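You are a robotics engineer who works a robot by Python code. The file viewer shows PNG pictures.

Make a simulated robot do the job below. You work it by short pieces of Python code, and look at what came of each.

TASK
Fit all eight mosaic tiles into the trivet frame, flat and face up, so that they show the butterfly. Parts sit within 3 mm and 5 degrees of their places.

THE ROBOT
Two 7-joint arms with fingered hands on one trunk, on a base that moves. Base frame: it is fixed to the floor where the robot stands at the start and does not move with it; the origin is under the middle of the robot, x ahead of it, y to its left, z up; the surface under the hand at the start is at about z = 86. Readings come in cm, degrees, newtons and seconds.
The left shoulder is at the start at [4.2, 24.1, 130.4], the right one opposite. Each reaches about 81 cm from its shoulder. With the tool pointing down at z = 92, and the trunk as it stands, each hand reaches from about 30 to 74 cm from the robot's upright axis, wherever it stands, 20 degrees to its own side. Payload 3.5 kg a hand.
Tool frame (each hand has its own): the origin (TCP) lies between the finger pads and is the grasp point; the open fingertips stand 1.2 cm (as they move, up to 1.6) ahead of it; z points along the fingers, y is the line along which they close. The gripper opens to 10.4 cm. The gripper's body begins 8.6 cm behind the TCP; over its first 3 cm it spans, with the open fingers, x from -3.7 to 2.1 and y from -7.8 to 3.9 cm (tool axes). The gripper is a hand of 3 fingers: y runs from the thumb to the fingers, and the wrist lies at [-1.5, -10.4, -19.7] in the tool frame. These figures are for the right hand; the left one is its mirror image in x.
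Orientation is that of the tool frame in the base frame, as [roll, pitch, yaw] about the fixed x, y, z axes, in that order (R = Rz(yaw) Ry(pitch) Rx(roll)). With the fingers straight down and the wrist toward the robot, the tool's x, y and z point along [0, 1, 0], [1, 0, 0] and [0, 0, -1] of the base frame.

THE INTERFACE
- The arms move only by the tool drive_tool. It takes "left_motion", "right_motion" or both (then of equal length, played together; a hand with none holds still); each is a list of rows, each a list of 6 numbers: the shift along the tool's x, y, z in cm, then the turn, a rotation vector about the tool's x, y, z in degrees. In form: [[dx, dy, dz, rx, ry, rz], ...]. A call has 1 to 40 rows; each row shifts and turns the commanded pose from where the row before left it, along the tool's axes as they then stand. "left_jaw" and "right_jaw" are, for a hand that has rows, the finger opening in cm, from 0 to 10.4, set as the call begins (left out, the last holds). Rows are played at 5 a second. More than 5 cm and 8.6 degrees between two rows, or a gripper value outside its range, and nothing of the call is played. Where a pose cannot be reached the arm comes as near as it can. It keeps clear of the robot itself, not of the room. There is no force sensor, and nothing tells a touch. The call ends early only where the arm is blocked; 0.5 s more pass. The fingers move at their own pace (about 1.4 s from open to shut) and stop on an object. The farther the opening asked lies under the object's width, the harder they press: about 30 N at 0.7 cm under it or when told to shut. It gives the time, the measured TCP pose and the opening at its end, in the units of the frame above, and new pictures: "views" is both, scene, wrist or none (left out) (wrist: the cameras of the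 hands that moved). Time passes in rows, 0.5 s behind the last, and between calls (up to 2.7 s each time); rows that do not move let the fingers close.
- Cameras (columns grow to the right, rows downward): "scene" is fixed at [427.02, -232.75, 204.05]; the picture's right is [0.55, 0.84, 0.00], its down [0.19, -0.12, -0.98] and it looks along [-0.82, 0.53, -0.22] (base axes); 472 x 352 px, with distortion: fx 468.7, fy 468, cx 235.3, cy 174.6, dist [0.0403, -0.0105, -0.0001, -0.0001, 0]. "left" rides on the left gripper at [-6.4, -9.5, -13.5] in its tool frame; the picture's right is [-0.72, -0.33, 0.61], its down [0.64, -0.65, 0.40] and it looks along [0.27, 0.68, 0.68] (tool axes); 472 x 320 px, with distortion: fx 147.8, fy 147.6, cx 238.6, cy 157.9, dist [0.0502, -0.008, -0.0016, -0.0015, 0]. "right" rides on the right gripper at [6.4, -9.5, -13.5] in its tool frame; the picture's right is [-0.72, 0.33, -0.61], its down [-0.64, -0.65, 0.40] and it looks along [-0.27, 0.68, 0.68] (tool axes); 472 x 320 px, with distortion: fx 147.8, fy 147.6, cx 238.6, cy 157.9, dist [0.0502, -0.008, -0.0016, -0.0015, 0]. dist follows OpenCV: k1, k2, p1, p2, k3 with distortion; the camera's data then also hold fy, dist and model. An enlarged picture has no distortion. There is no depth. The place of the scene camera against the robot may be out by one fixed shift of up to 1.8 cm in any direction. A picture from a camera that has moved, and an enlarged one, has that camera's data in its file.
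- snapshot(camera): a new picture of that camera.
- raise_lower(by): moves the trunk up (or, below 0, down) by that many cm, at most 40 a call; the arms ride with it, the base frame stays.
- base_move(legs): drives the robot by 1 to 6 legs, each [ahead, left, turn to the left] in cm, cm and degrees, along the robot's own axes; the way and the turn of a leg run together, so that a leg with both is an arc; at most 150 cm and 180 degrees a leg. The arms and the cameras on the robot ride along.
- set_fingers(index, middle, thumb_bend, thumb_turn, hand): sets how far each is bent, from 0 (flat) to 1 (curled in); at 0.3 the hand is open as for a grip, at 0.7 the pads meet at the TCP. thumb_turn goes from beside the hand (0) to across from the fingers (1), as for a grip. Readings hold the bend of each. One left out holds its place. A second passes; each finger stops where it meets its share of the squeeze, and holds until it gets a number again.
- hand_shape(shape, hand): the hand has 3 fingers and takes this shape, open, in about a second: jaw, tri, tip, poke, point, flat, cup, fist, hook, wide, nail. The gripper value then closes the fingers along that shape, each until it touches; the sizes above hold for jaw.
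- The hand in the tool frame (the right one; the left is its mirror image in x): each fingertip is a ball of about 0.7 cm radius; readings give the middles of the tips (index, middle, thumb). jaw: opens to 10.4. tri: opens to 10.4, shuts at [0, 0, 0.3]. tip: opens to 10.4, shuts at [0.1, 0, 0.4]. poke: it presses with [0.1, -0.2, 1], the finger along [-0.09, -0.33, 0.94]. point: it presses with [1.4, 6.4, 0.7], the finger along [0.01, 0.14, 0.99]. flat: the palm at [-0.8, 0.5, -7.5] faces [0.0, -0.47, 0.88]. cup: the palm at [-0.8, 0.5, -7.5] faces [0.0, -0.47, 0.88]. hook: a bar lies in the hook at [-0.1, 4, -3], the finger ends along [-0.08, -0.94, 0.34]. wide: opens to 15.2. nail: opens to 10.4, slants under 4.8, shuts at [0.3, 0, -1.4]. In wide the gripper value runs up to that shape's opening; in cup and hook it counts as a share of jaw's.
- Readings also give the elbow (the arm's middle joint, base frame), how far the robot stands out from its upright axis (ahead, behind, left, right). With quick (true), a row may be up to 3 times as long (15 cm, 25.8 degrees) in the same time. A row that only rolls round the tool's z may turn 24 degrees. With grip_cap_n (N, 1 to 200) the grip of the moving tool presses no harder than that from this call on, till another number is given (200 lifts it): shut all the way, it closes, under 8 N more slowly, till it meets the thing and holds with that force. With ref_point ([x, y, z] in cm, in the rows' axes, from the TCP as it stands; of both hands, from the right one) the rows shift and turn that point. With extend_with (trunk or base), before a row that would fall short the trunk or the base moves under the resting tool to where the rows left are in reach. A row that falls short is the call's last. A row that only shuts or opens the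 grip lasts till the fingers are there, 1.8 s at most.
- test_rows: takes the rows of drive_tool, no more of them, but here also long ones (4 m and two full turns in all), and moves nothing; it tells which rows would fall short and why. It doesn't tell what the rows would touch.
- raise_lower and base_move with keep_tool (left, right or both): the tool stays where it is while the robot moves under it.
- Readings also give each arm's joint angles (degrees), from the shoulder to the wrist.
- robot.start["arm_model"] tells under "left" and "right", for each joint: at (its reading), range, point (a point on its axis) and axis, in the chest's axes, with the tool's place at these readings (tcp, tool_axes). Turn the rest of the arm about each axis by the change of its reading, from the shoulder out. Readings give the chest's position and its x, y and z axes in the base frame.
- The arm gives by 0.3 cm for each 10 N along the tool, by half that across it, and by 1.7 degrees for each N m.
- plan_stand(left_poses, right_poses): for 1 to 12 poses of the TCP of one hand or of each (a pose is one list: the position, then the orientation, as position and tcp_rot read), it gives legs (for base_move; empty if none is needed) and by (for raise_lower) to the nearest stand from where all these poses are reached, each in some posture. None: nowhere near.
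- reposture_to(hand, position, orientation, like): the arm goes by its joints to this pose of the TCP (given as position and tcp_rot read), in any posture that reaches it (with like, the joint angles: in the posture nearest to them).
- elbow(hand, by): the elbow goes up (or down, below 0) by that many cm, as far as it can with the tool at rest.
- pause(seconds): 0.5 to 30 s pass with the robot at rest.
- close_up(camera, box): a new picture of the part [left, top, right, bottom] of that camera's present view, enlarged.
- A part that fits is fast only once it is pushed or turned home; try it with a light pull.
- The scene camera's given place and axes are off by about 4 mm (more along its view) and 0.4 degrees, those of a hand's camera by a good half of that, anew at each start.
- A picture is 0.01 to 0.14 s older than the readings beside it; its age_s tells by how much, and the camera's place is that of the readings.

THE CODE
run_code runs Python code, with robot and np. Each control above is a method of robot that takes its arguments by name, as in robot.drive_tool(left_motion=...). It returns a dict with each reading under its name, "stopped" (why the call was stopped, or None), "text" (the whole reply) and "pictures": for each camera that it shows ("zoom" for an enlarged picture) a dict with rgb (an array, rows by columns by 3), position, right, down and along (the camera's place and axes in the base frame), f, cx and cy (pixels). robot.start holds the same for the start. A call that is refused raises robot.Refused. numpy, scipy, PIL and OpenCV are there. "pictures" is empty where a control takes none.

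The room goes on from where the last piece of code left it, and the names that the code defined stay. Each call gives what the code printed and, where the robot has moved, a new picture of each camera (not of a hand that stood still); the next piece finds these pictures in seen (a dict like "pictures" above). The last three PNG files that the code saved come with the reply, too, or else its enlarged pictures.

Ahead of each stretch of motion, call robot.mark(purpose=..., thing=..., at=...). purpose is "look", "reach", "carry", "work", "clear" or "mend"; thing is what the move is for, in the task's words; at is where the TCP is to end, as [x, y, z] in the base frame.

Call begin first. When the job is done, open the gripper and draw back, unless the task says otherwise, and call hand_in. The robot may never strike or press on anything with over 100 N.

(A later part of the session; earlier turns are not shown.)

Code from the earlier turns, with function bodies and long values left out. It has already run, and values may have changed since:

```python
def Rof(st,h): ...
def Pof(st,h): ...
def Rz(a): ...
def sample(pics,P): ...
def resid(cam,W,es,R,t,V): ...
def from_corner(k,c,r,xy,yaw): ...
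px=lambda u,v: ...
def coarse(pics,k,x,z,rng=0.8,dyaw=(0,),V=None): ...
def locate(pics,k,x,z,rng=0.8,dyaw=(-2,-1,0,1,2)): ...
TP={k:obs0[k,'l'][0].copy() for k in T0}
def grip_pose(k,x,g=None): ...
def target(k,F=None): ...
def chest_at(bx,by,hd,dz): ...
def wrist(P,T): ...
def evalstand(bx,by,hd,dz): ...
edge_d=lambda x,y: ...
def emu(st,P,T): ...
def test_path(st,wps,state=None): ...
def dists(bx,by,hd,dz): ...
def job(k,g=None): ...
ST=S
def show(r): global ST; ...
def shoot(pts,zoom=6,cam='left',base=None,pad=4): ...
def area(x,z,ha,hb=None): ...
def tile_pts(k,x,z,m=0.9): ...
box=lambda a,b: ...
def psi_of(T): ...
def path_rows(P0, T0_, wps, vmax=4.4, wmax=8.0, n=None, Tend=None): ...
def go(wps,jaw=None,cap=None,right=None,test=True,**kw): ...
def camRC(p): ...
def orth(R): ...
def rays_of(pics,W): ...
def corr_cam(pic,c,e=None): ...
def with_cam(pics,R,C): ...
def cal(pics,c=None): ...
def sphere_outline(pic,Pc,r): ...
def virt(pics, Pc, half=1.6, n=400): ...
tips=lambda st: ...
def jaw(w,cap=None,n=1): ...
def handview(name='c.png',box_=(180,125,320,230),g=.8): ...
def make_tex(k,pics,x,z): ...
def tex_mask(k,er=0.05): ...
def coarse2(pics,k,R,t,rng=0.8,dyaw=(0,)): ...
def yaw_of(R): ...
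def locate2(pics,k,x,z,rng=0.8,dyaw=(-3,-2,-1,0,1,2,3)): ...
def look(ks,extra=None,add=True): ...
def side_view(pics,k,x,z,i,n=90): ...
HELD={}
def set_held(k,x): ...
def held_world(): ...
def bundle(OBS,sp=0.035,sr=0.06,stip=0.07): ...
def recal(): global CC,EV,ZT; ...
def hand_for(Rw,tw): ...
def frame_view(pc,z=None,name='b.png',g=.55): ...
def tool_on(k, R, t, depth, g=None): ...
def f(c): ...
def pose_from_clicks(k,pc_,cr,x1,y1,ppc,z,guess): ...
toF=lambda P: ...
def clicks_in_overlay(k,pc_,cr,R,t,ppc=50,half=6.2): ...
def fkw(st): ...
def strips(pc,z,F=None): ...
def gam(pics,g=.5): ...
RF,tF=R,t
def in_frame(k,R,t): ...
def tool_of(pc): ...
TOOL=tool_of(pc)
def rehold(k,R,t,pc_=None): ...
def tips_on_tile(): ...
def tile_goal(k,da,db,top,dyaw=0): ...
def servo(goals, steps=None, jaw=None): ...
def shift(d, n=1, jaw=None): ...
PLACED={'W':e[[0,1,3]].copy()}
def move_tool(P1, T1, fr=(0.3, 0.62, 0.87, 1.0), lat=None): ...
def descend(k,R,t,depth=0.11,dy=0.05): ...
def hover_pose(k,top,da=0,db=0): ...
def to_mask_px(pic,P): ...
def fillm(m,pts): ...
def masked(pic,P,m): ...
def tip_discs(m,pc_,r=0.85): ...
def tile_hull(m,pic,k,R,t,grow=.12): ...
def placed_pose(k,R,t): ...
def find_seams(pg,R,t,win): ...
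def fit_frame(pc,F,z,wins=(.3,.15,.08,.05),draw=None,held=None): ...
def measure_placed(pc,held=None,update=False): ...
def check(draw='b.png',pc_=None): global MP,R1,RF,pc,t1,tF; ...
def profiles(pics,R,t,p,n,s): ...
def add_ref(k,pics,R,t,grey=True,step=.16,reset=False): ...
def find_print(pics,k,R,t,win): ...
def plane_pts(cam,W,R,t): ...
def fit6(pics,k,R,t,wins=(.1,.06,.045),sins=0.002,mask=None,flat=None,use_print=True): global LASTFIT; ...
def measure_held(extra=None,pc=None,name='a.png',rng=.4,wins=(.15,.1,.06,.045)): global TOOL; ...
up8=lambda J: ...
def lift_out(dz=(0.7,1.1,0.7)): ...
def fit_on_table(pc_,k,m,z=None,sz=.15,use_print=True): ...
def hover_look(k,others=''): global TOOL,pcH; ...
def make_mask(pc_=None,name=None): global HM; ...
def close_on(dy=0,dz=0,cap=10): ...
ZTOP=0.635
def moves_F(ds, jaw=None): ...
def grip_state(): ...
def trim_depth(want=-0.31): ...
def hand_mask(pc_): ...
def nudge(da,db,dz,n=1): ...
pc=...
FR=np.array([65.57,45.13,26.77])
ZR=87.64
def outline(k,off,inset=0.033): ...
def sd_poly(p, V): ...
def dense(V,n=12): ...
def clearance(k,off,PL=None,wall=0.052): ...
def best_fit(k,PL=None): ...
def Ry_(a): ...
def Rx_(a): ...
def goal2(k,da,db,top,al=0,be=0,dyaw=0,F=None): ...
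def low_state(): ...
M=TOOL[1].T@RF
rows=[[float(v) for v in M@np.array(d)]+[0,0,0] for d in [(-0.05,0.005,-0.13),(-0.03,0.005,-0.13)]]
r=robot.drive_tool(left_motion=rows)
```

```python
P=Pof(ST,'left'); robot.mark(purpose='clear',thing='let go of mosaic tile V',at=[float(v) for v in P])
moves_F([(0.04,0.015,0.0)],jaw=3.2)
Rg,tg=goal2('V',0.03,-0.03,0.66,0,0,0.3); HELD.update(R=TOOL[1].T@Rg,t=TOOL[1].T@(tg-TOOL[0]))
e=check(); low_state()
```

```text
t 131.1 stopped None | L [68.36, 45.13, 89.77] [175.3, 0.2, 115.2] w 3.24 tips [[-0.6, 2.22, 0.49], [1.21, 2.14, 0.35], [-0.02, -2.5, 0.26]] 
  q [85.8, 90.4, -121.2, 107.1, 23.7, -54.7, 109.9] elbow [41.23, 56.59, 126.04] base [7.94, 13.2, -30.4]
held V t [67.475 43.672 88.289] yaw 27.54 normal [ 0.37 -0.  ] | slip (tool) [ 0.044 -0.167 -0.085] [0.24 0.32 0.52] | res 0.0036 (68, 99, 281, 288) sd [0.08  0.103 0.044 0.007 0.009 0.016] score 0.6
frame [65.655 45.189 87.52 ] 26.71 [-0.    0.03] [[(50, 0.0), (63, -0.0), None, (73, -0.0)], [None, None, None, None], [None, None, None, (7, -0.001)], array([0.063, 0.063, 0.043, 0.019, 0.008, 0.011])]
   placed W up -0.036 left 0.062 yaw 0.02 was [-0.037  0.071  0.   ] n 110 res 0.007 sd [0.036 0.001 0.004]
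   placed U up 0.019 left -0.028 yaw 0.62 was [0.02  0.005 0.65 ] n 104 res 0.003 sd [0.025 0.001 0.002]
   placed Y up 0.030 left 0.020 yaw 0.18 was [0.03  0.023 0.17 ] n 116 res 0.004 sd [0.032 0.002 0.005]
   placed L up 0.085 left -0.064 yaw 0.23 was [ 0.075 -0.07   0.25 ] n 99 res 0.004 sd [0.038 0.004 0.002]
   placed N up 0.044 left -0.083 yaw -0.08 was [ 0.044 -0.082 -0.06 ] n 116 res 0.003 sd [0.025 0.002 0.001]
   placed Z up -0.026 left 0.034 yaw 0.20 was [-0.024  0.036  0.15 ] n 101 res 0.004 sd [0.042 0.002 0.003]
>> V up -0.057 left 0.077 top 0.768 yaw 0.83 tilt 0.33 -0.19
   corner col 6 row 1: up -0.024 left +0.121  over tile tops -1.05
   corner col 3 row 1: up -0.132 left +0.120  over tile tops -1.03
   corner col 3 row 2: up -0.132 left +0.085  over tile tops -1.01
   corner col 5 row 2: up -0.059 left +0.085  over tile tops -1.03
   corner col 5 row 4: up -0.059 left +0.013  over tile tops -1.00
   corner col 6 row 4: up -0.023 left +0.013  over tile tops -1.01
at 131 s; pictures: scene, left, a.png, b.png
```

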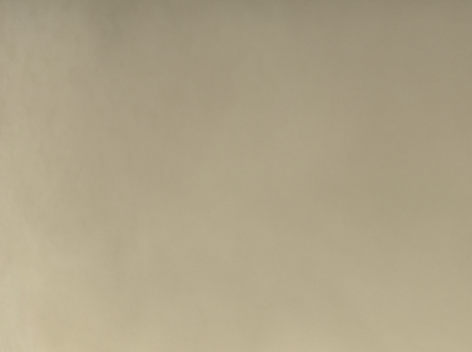

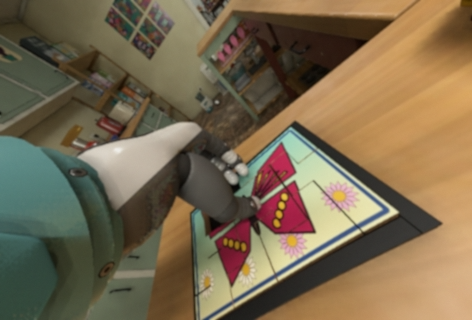

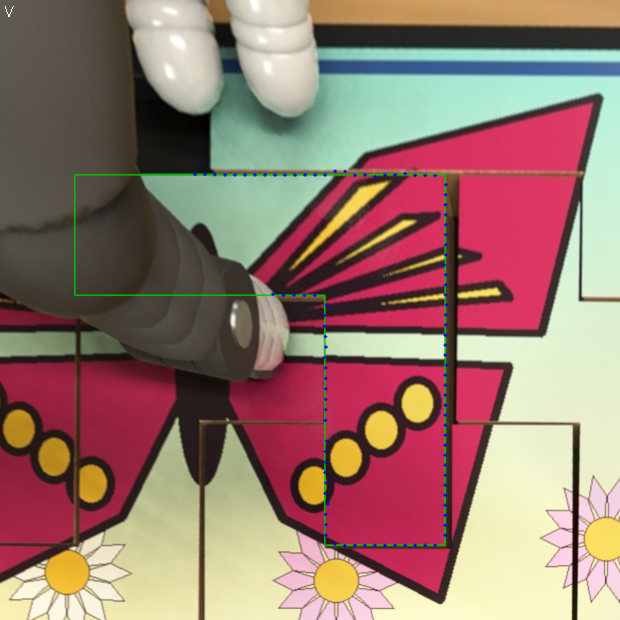

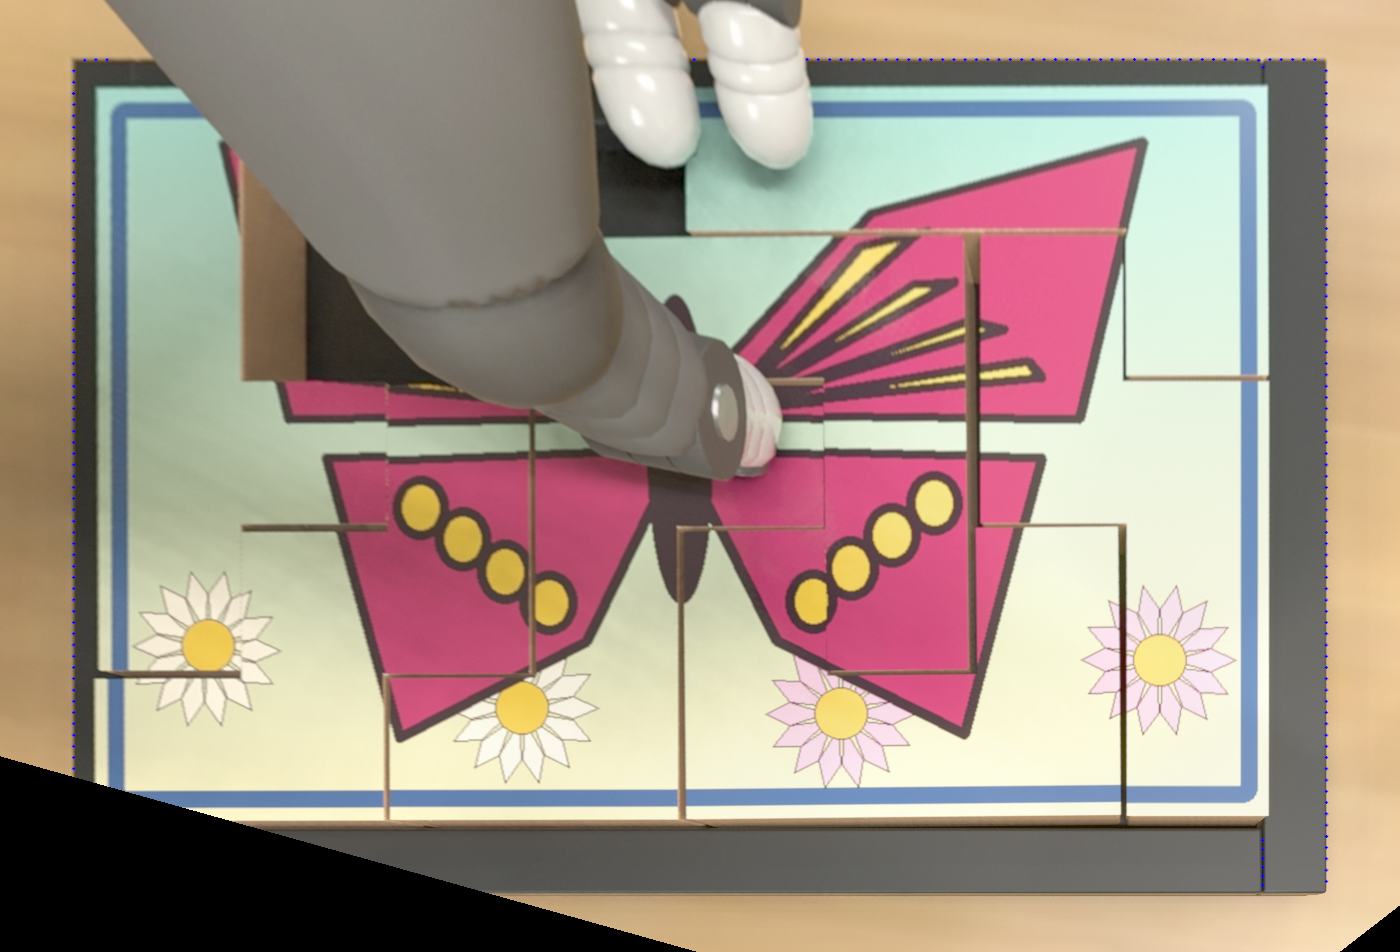

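```python
PLACED['V']=np.array([0.03,0.07,0.8]); PLACED['U']=np.array([0.02,-0.028,0.62])
mp=measure_placed(pc)
def tips_F():
    Q=(TOOL[0]+np.array(ST['left_fingertips'])@TOOL[1].T-tF)@RF
    for n,q in zip(('index','middle','thumb'),Q): print('  ',n,'up %.2f left %.2f (col %.2f row %.2f) over tile tops %.2f'%(q[0],q[1],4-q[1]/2.5,2.5-q[0]/2.5,q[2]-ZTOP))
    return Q
Q=tips_F()
```

```text
placed W up -0.036 left 0.062 yaw 0.02 was [-0.037  0.071  0.   ] n 110 res 0.007 sd [0.036 0.001 0.004]
   placed U up 0.020 left -0.028 yaw 0.62 was [ 0.02  -0.028  0.62 ] n 136 res 0.003 sd [0.025 0.001 0.002]
   placed Y up 0.030 left 0.020 yaw 0.18 was [0.03  0.023 0.17 ] n 116 res 0.004 sd [0.032 0.002 0.005]
   placed L up 0.085 left -0.063 yaw 0.24 was [ 0.075 -0.07   0.25 ] n 123 res 0.004 sd [0.037 0.004 0.002]
   placed N up 0.044 left -0.081 yaw -0.05 was [ 0.044 -0.082 -0.06 ] n 137 res 0.003 sd [0.024 0.002 0.001]
   placed Z up -0.026 left 0.034 yaw 0.23 was [-0.024  0.036  0.15 ] n 115 res 0.004 sd [0.036 0.001 0.003]
   placed V up 0.019 left 0.121 yaw 0.85 was [0.03 0.07 0.8 ] n 99 res 0.006 sd [0.046 0.003 0.003]
   index up 4.84 left -1.95 (col 4.78 row 0.56) over tile tops 1.10
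   middle up 4.80 left -0.13 (col 4.05 row 0.58) over tile tops 1.23
   thumb up 0.14 left -1.24 (col 4.50 row 2.45) over tile tops 0.93
at 131 s; pictures: none, as the robot has not moved
```

```python
PLACED['V']=np.array([0.019,0.121,0.85])
Rg,tg=placed_pose('V',RF,tF); HELD.update(R=TOOL[1].T@Rg,t=TOOL[1].T@(tg-TOOL[0]))
P=Pof(ST,'left'); robot.mark(purpose='work',thing='push mosaic tile V home to free the last place',at=[float(v) for v in P+RF@[2.26,4.45,-0.78]])
moves_F([(0.2,0.4,0.45),(0.9,2.2,0.1),(0.9,2.0,-0.1),(0.26,0.5,-0.55),(0,0,-0.68),(0,-0.35,0),(0,-0.3,0)])
e=check(); Q=tips_F()
```

```text
t 132.8 stopped None | L [68.45, 49.93, 88.69] [175.3, 0.2, 115.2] w 3.37 tips [[-0.65, 2.25, 0.44], [1.04, 2.35, 0.45], [-0.02, -2.5, 0.26]] 
  q [83.5, 94.2, -121.5, 101.9, 22.4, -46.0, 108.0] elbow [39.49, 57.76, 126.41] base [7.94, 13.2, -30.4]
held V t [67.543 43.595 88.381] yaw 26.89 normal [0.08 0.07] | slip (tool) [-0.1    0.044 -0.214] [-0.1   0.12 -0.71] | res 0.0053 (115, 134, 337, 359) sd [0.083 0.089 0.034 0.004 0.003 0.009] score 0.8
frame [65.624 45.223 87.67 ] 26.7 [-0.03  0.  ] [[(67, 0.003), (50, -0.0), (21, 0.002), (50, -0.002)], [(25, -0.018), None, None, None], [None, None, None, (2, 0.008)], array([0.074, 0.066, 0.073, 0.01 , 0.012, 0.007])]
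   placed W up -0.024 left 0.050 yaw -0.07 was [-0.037  0.071  0.   ] n 100 res 0.006 sd [0.035 0.002 0.003]
   placed U up 0.030 left -0.042 yaw 0.63 was [ 0.02  -0.028  0.62 ] n 97 res 0.004 sd [0.026 0.001 0.001]
   placed Y up 0.035 left 0.011 yaw 0.17 was [0.03  0.023 0.17 ] n 104 res 0.003 sd [0.032 0.002 0.004]
   placed L up 0.079 left -0.064 yaw 0.18 was [ 0.075 -0.07   0.25 ] n 115 res 0.003 sd [0.031 0.004 0.001]
   placed N up 0.059 left -0.090 yaw -0.07 was [ 0.044 -0.082 -0.06 ] n 87 res 0.004 sd [0.031 0.002 0.001]
   placed Z up -0.019 left 0.016 yaw 0.19 was [-0.024  0.036  0.15 ] n 93 res 0.004 sd [0.042 0.002 0.002]
>> V up -0.017 left -0.067 top 0.710 yaw 0.18 tilt 0.12 0.01
   index up 7.06 left 2.37 (col 3.05 row -0.33) over tile tops 0.24
   middle up 7.21 left 4.06 (col 2.38 row -0.38) over tile tops 0.23
   thumb up 2.33 left 3.12 (col 2.75 row 1.57) over tile tops 0.02
at 133 s; pictures: scene, left, a.png, b.png
```

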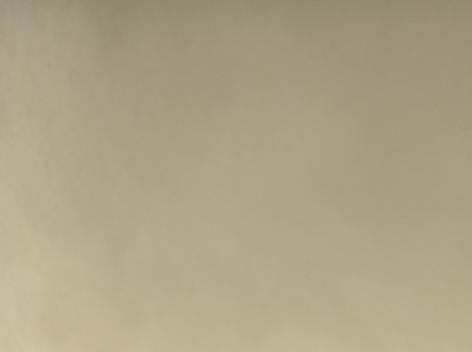

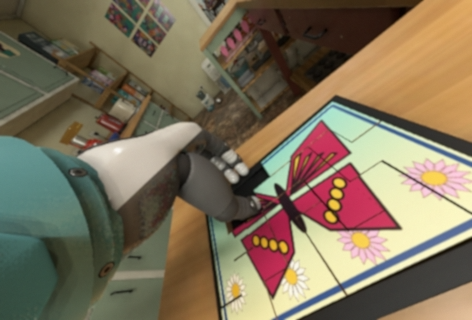

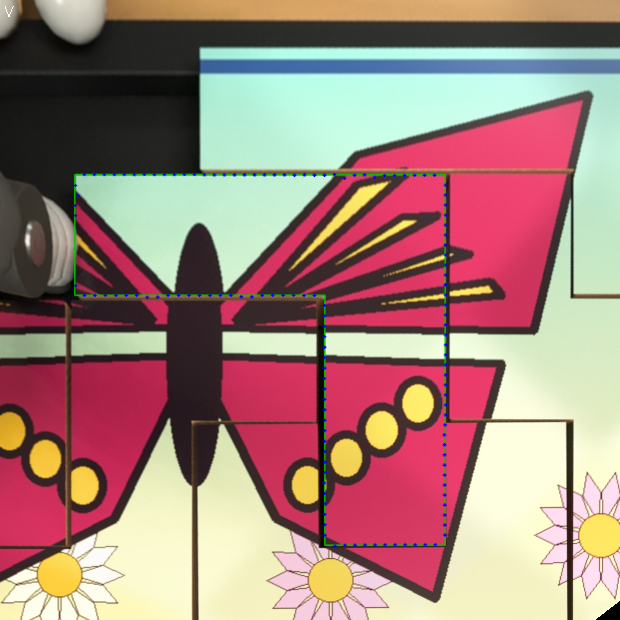

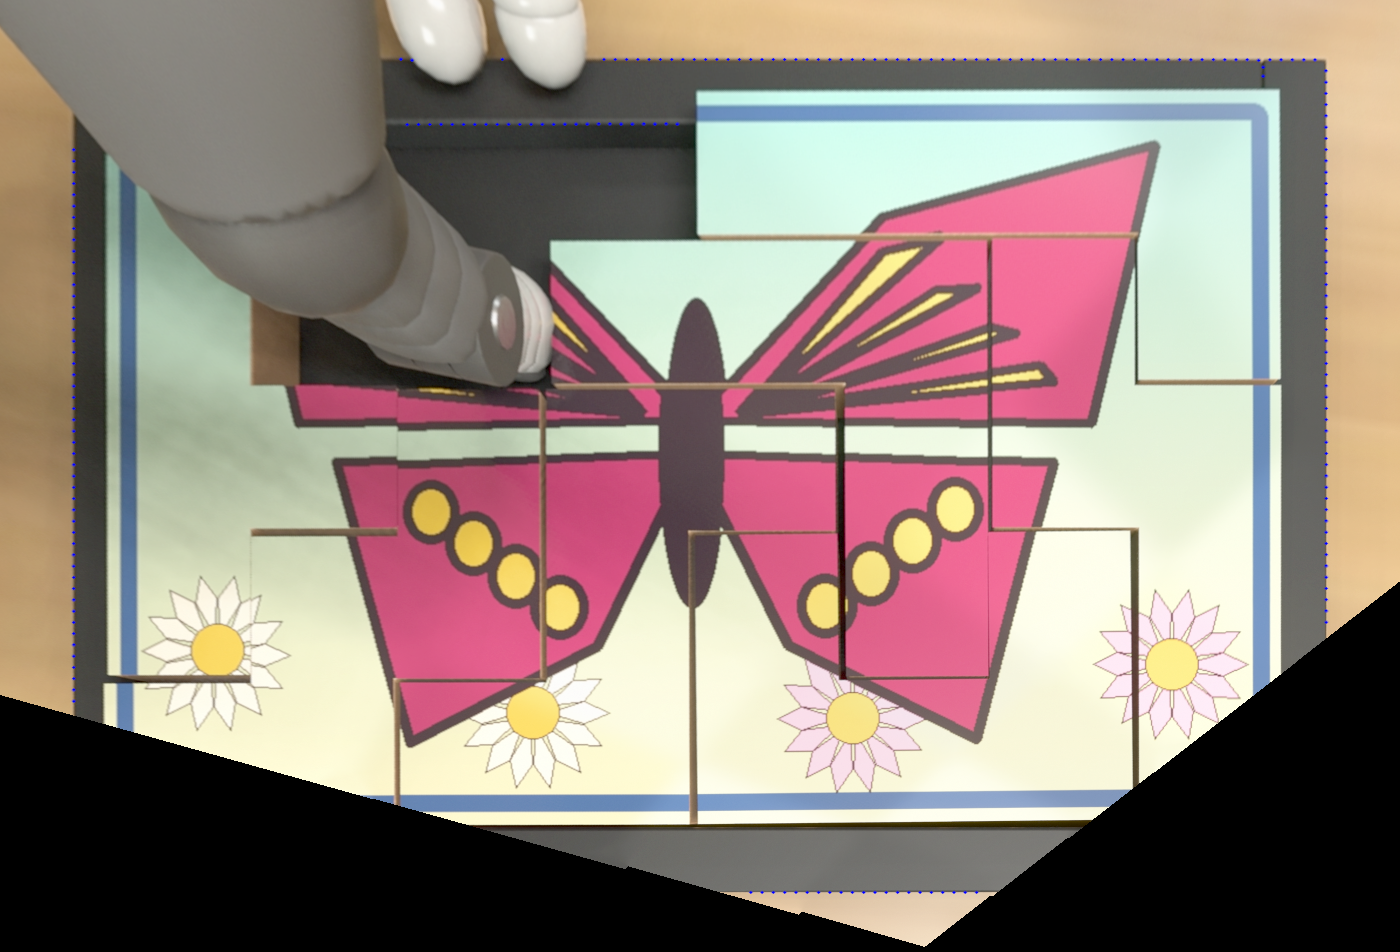

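```python
PLACED.update(V=np.array([0.02,-0.06,0.18]),U=np.array([0.028,-0.038,0.63]),Z=np.array([-0.02,0.02,0.19]),W=np.array([-0.028,0.055,-0.03]),Y=np.array([0.034,0.015,0.17]),L=np.array([0.079,-0.064,0.2]),N=np.array([0.052,-0.085,-0.07]))
P=Pof(ST,'left'); robot.mark(purpose='clear',thing='mosaic tile V, now in the frame',at=[float(P[0]),float(P[1]),float(P[2]+2.0)])
moves_F([(0,0.3,0.35),(0,0.05,1.0),(0,0,0.7)])
a,pa=grip_pose('P',TP['P']); a=a+[0.25,0.05]; print(a,pa)
robot.mark(purpose='reach',thing='mosaic tile P',at=[float(a[0]),float(a[1]),87.35])
P=Pof(ST,'left'); ps=psi_of(Rof(ST,'left')); print(P,ps)
go([(P+[-1.8,-3.5,1.6],ps),(np.r_[56.5,18,93.0],(ps+pa)/2),(np.r_[a+[0.2,2.5],91.2],pa),(np.r_[a,90.0],pa)],jaw=6.0)
R,t=hover_look('P')
```

```text
t 133.8 stopped None | L [68.04, 50.5, 90.99] [175.2, 0.3, 115.2] w 3.37 tips [[-0.65, 2.25, 0.44], [1.04, 2.35, 0.45], [-0.02, -2.5, 0.26]] 
  q [84.3, 97.9, -118.2, 104.7, 25.4, -47.6, 102.2] elbow [38.03, 58.7, 127.1] base [7.94, 13.2, -30.4]
[ 50.52652719 -13.31681152] 23.86302894984209
[68.04 50.5  90.99] 25.22519158712023
18 rows t 137.7 stopped None | L [50.9, -13.67, 90.23] [-179.7, 0.0, 113.9] w 5.82 tips [[-0.6, 3.74, 0.41], [1.16, 3.76, 0.42], [0.01, -3.71, 0.29]] 
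  q [74.0, -11.5, -97.6, 56.0, 45.1, -98.3, 126.3] elbow [43.13, 10.57, 117.28] base [7.94, 13.2, -30.4]
P [ 50.608 -13.219  87.113] 23.87 res 0.005 (56, 76, 193, 195) sd z 0.012 inset 0.043
  tips in tile frame [[4.0, -1.12, 2.57], [4.02, 0.64, 2.56], [-3.45, -0.51, 2.7]]
at 138 s; pictures: scene, left, a.png
```

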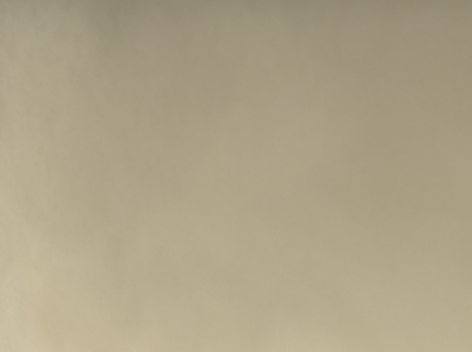

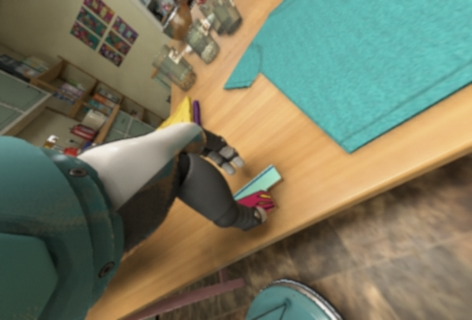

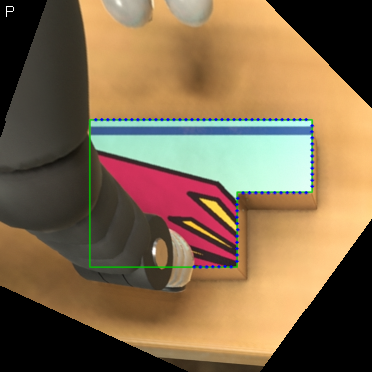

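```python
out=descend('P',R,t,depth=0.10,dy=0.0)
q=grip_state()
```

```text
[ 0.52 -0.51  2.89 -0.14 -0.1  -0.01] t 138.8 stopped None | L [50.33, -13.24, 87.23] [-179.9, 0.1, 114.0] w 5.81 tips [[-0.6, 3.74, 0.41], [1.14, 3.7, 0.31], [0.01, -3.71, 0.29]] 
  q [69.0, -12.5, -97.2, 52.6, 40.5, -95.9, 126.4] elbow [41.82, 10.71, 115.23] base [7.94, 13.2, -30.4]
held P t [ 50.52  -13.215  87.117] yaw 23.77 normal [-0.28  0.16] | slip (tool) [-0.099 -0.072 -0.159] [-0.18 -0.27 -0.17] | res 0.0053 (46, 68, 195, 195) sd [0.141 0.182 0.13  0.011 0.011 0.022] score 0.68
  tips in tile frame [[3.56, -0.49, -0.49], [3.52, 1.25, -0.38], [-3.89, 0.1, -0.33]]
  depths (nominal tips) [-0.47 -0.46 -0.34]
at 139 s; pictures: scene, left, a.png
```

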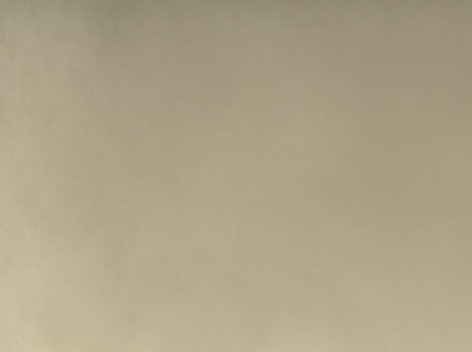

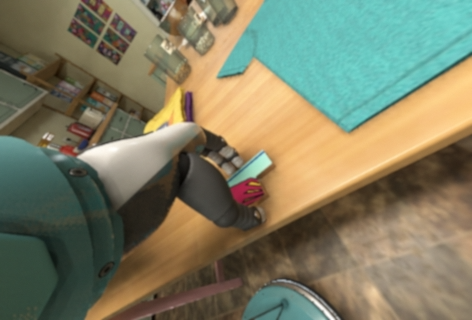

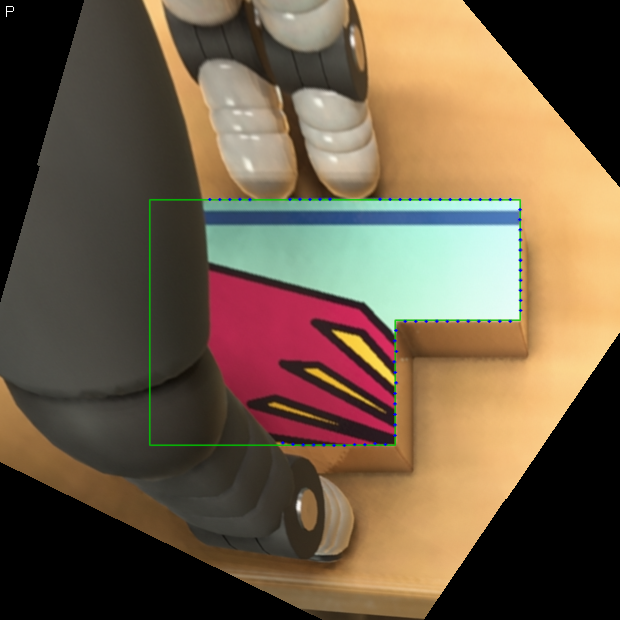

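```python
d=np.array([0.0,-0.05,-0.12])
r=robot.drive_tool(left_motion=[[float(v) for v in d]+[0,0,0]]); show(r); HELD['t']=HELD['t']-d
out=measure_held(); tips_on_tile(); q=grip_state()
```

```text
t 139.4 stopped None | L [50.2, -13.2, 87.13] [-179.9, 0.1, 113.9] w 5.86 tips [[-0.6, 3.74, 0.41], [1.11, 3.69, 0.46], [0.01, -3.71, 0.29]] 
  q [69.1, -12.4, -97.1, 52.9, 40.5, -96.1, 126.4] elbow [42.02, 10.33, 115.27] base [7.94, 13.2, -30.4]
held P t [ 50.425 -13.25   87.206] yaw 23.77 normal [-0.22  0.06] | slip (tool) [-0.004 -0.009 -0.037] [ 0.01 -0.04  0.05] | res 0.0051 (44, 67, 197, 197) sd [0.14  0.177 0.125 0.011 0.011 0.021] score 0.68
  tips in tile frame [[3.52, -0.49, -0.41], [3.47, 1.22, -0.45], [-3.93, 0.11, -0.24]]
  depths (nominal tips) [-0.39 -0.38 -0.25]
at 139 s; pictures: scene, a.png
```

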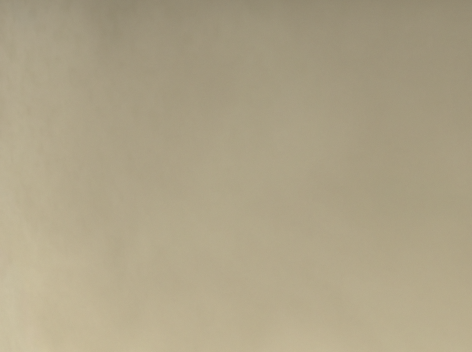

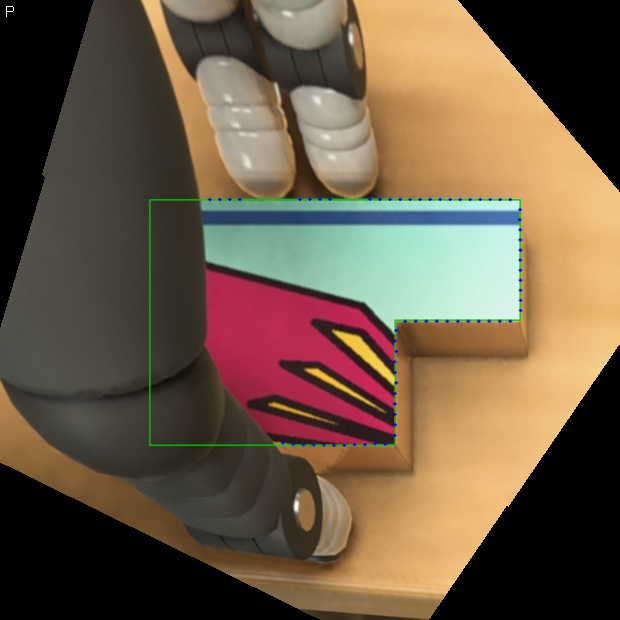

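```python
out=close_on(); q=grip_state()
```

```text
t 140.5 stopped None | L [50.2, -13.21, 87.15] [-179.9, 0.1, 113.9] w 4.57 tips [[-0.61, 2.94, 0.47], [1.05, 3.01, 0.38], [0.04, -2.92, 0.32]] 
  q [69.1, -12.4, -97.1, 53.0, 40.5, -96.1, 126.4] elbow [42.02, 10.33, 115.27] base [7.94, 13.2, -30.4]
held P t [ 50.402 -13.258  87.204] yaw 24.0 normal [-0.11  0.07] | slip (tool) [ 0.013 -0.016  0.028] [0.05 0.09 0.23] | res 0.0048 (31, 52, 160, 160) sd [0.177 0.193 0.141 0.012 0.012 0.023] score 0.6
  tips in tile frame [[2.73, -0.52, -0.43], [2.81, 1.14, -0.34], [-3.12, 0.14, -0.26]]
  depths (nominal tips) [-0.35 -0.35 -0.24]
at 141 s; pictures: scene, left, c.png, a.png
```

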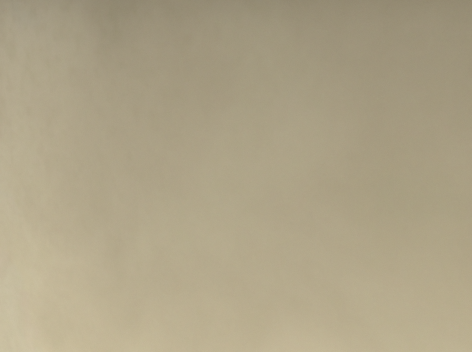

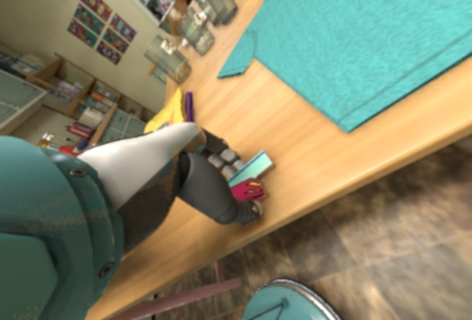

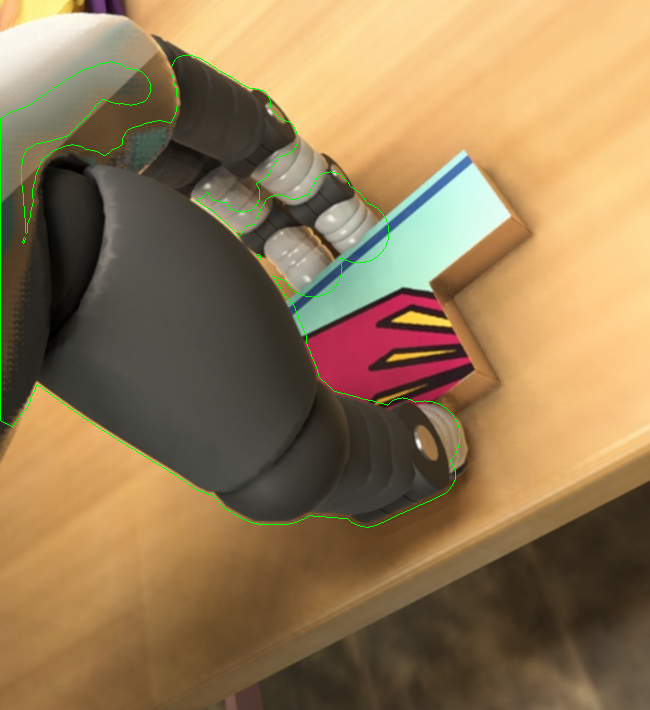

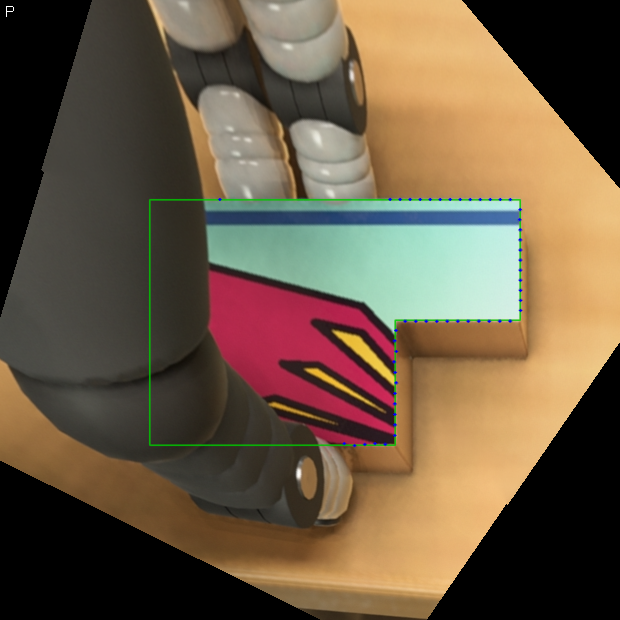

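```python
F0=(Rz(26.75),np.r_[FR[0]+0.02,FR[1]+0.03,ZR])
P1,T1=hand_for(*goal2('P',0.1,-0.02,2.7,4,F=F0))
robot.mark(purpose='carry',thing='mosaic tile P into the trivet frame',at=[float(P1[0]),float(P1[1]),89.5])
shift([0,0,1.5],n=2)
out=measure_held(); q=grip_state()
```

```text
t 141.4 stopped None | L [50.26, -13.03, 88.74] [-179.9, 0.1, 113.9] w 4.52 tips [[-0.58, 2.9, 0.4], [1.13, 3.0, 0.24], [0.04, -2.92, 0.32]] 
  q [70.5, -11.1, -96.0, 56.4, 41.0, -98.5, 126.7] elbow [42.78, 11.0, 116.23] base [7.94, 13.2, -30.4]
held P t [ 50.576 -13.138  88.773] yaw 24.06 normal [-0.36  0.44] | slip (tool) [-0.013 -0.003 -0.014] [-0.33  0.02 -0.  ] | res 0.0051 (32, 53, 161, 161) sd [0.162 0.197 0.135 0.012 0.012 0.024] score 0.61
  depths (nominal tips) [-0.36 -0.35 -0.25]
at 141 s; pictures: scene, left, a.png
```

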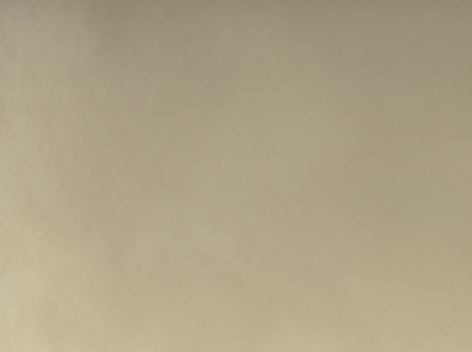

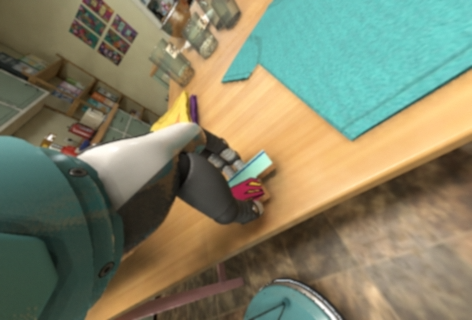

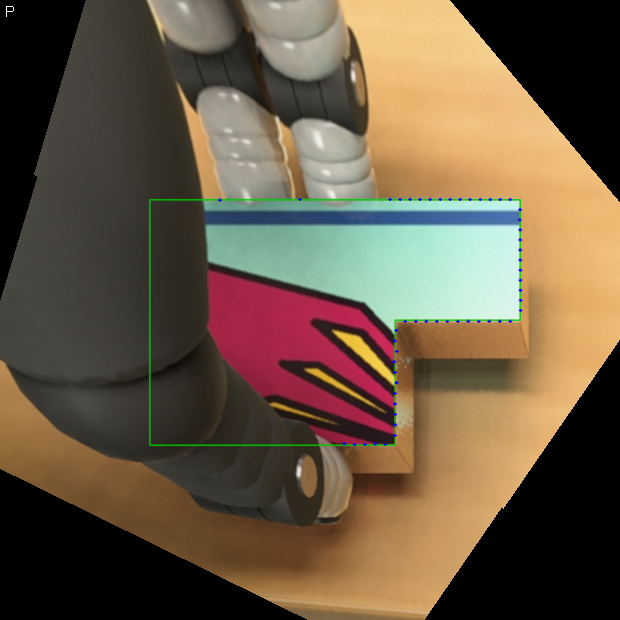

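```python
P1,T1=hand_for(*goal2('P',0.1,-0.02,2.75,4,F=F0))
P=Pof(ST,'left'); ps=psi_of(Rof(ST,'left')); pb=psi_of(T1); print(P,ps,P1,pb)
wps=[(P+[0.6,2.5,2.3],ps),(np.r_[56.5,19,92.6],(ps+pb)/2),(P1+[-1.0,-2.5,1.2],pb),(P1,pb)]
go(wps,Tend=T1,vmax=4.0)
e=check(); low_state(); q=grip_state()
```

```text
[ 50.26 -13.03  88.74] 23.899825466986186 [67.12448351 50.7858922  90.44415249] 26.644355595280928
19 rows t 145.8 stopped None | L [66.8, 50.75, 90.63] [-176.1, -0.7, 116.6] w 4.5 tips [[-0.58, 2.9, 0.4], [1.13, 3.0, 0.24], [0.04, -2.92, 0.32]] 
  q [66.0, 97.4, -99.0, 101.7, 42.4, -45.6, 91.3] elbow [38.65, 58.57, 128.11] base [7.94, 13.2, -30.4]
held P t [67.051 50.75  90.387] yaw 26.06 normal [3.58 1.47] | slip (tool) [-0.002 -0.001  0.021] [-0.06  0.12 -0.74] | res 0.005 (33, 52, 164, 164) sd [0.166 0.198 0.122 0.01  0.012 0.024] score 0.62
frame [65.497 45.158 87.57 ] 26.74 [-0.02 -0.05] [[(56, 0.001), (47, 0.007), (77, 0.0), (54, -0.002)], [None, None, None, None], [None, (5, -0.015), None, (3, -0.0)], array([0.078, 0.068, 0.043, 0.008, 0.008, 0.006])]
   placed W up -0.027 left 0.058 yaw 0.05 was [-0.028  0.055 -0.03 ] n 129 res 0.007 sd [0.032 0.001 0.002]
   placed U up 0.030 left -0.035 yaw 0.60 was [ 0.028 -0.038  0.63 ] n 137 res 0.003 sd [0.025 0.001 0.001]
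   placed Y up 0.036 left 0.018 yaw 0.10 was [0.034 0.015 0.17 ] n 69 res 0.003 sd [0.042 0.002 0.003]
   placed L up 0.077 left -0.062 yaw 0.20 was [ 0.079 -0.064  0.2  ] n 140 res 0.003 sd [0.028 0.003 0.001]
   placed N up 0.056 left -0.084 yaw -0.03 was [ 0.052 -0.085 -0.07 ] n 119 res 0.003 sd [0.026 0.002 0.001]
   placed Z up -0.015 left 0.024 yaw 0.12 was [-0.02  0.02  0.19] n 133 res 0.005 sd [0.032 0.001 0.002]
   placed V up 0.018 left -0.054 yaw 0.23 was [ 0.02 -0.06  0.18] n 140 res 0.006 sd [0.02  0.002 0.001]
>> P up -0.094 left 0.046 top 2.811 yaw -0.68 tilt 3.90 -0.26
   corner col 1 row 0: up -0.139 left +0.025  over tile tops +0.88
   corner col 1 row 2: up -0.127 left +0.083  over tile tops +1.22
   corner col 3 row 2: up -0.187 left +0.084  over tile tops +1.20
   corner col 3 row 1: up -0.193 left +0.054  over tile tops +1.03
   corner col 4 row 1: up -0.224 left +0.054  over tile tops +1.02
   corner col 4 row 0: up -0.230 left +0.025  over tile tops +0.85
  depths (nominal tips) [-0.34 -0.32 -0.23]
at 146 s; pictures: scene, left, a.png, b.png
```

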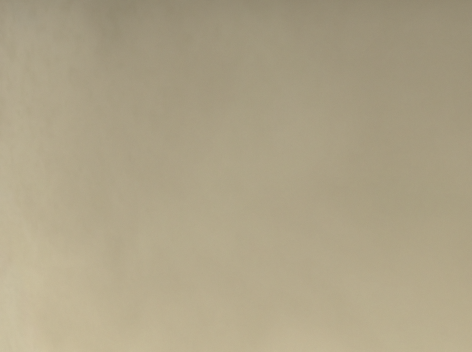

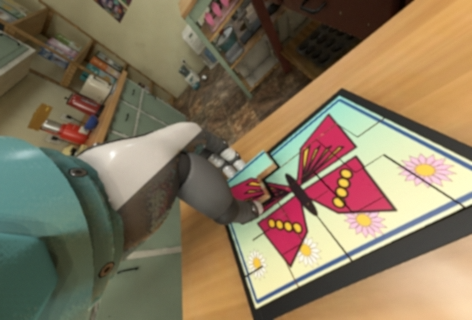

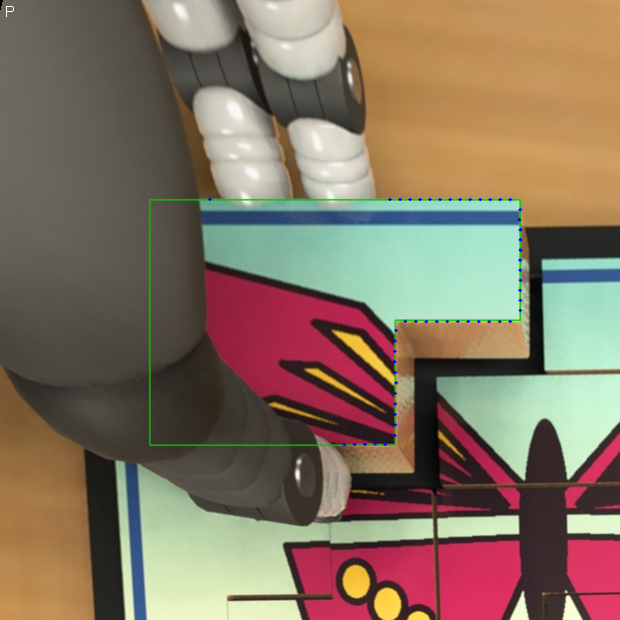

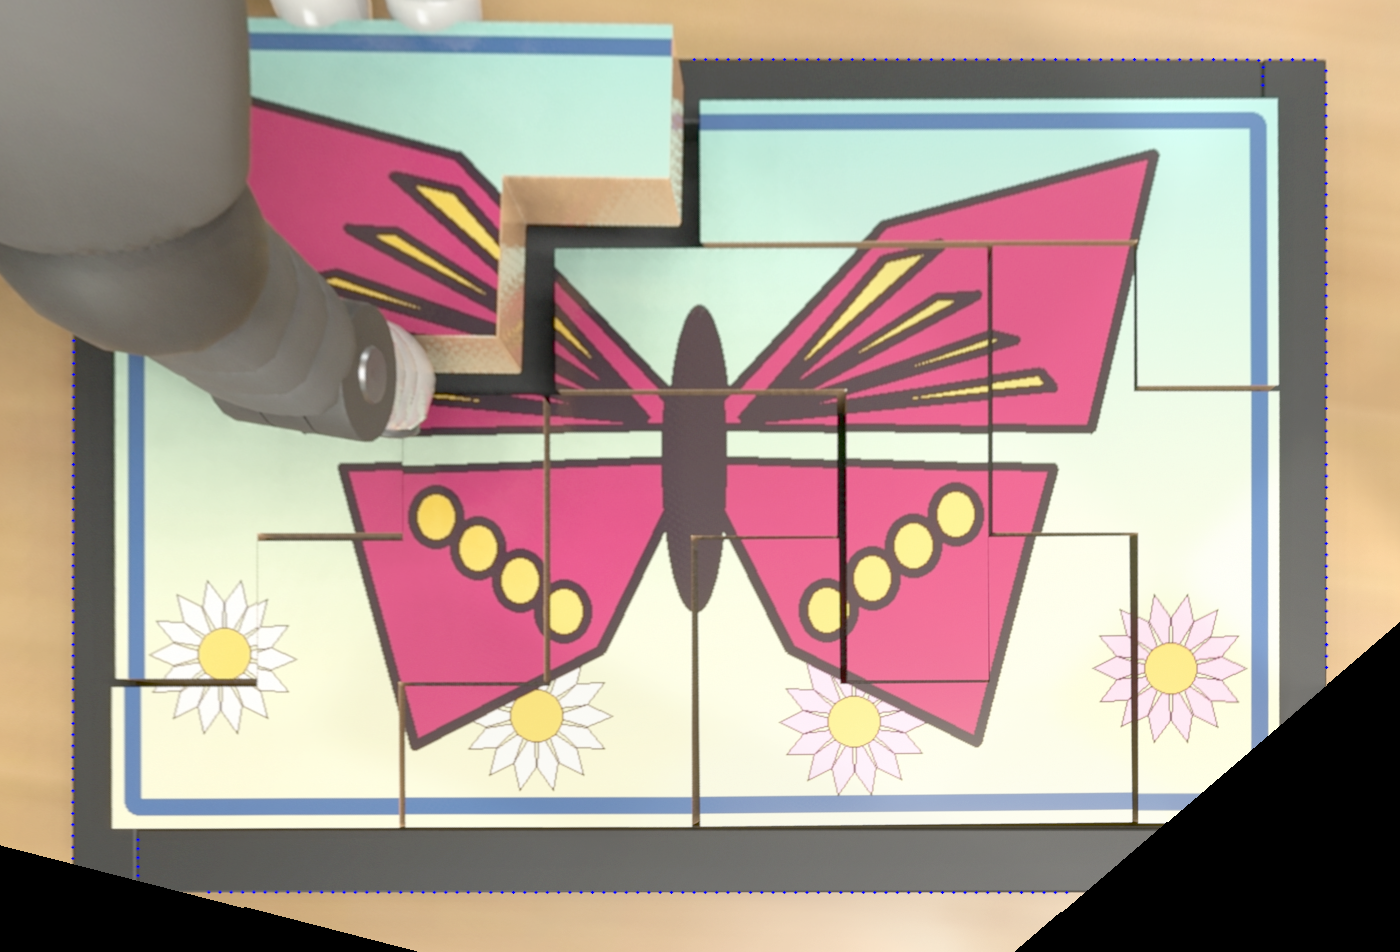

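```python
servo([goal2('P',0.08,-0.035,2.45,4,0.1,0.1),goal2('P',0.08,-0.035,2.13,4,0.1,0.1)],steps=[1,1])
e=check(); low_state(); q=grip_state()
```

```text
2 rows [-0.09  0.22  0.67  0.11 -0.17 -0.78] t 146.5 stopped None | L [67.06, 50.64, 89.74] [-175.6, -0.3, 117.7] w 4.5 tips [[-0.58, 2.9, 0.4], [1.13, 3.0, 0.24], [0.04, -2.92, 0.32]] 
  q [65.6, 96.0, -99.5, 100.1, 42.7, -45.2, 92.5] elbow [39.06, 58.11, 127.6] base [7.94, 13.2, -30.4]
held P t [67.331 50.66  89.631] yaw 27.03 normal [3.72 2.  ] | slip (tool) [0.004 0.01  0.013] [-0.06 -0.1  -0.05] | res 0.0052 (32, 52, 164, 164) sd [0.174 0.2   0.124 0.009 0.012 0.024] score 0.62
frame [65.549 45.103 87.59 ] 26.71 [ 0.01 -0.  ] [[(55, 0.001), (46, 0.001), (67, 0.001), (52, -0.001)], [None, None, None, None], [None, (1, -0.02), None, (3, 0.0)], array([0.081, 0.07 , 0.05 , 0.008, 0.009, 0.006])]
   placed W up -0.030 left 0.055 yaw 0.08 was [-0.028  0.055 -0.03 ] n 125 res 0.007 sd [0.031 0.001 0.002]
   placed U up 0.028 left -0.037 yaw 0.61 was [ 0.028 -0.038  0.63 ] n 137 res 0.003 sd [0.025 0.001 0.001]
   placed Y up 0.031 left 0.015 yaw 0.13 was [0.034 0.015 0.17 ] n 66 res 0.003 sd [0.042 0.002 0.003]
   placed L up 0.078 left -0.064 yaw 0.21 was [ 0.079 -0.064  0.2  ] n 129 res 0.003 sd [0.029 0.003 0.001]
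   placed N up 0.055 left -0.085 yaw -0.03 was [ 0.052 -0.085 -0.07 ] n 115 res 0.003 sd [0.026 0.002 0.001]
   placed Z up -0.017 left 0.022 yaw 0.13 was [-0.02  0.02  0.19] n 135 res 0.005 sd [0.033 0.001 0.002]
   placed V up 0.016 left -0.056 yaw 0.25 was [ 0.02 -0.06  0.18] n 130 res 0.006 sd [0.02  0.001 0.001]
>> P up 0.089 left -0.087 top 2.042 yaw 0.32 tilt 4.22 0.13
   corner col 1 row 0: up -0.021 left -0.077  over tile tops +0.08
   corner col 1 row 2: up -0.007 left -0.105  over tile tops +0.44
   corner col 3 row 2: up +0.021 left -0.105  over tile tops +0.45
   corner col 3 row 1: up +0.014 left -0.091  over tile tops +0.27
   corner col 4 row 1: up +0.028 left -0.091  over tile tops +0.27
   corner col 4 row 0: up +0.022 left -0.077  over tile tops +0.09
  depths (nominal tips) [-0.33 -0.31 -0.22]
at 147 s; pictures: scene, left, a.png, b.png
```

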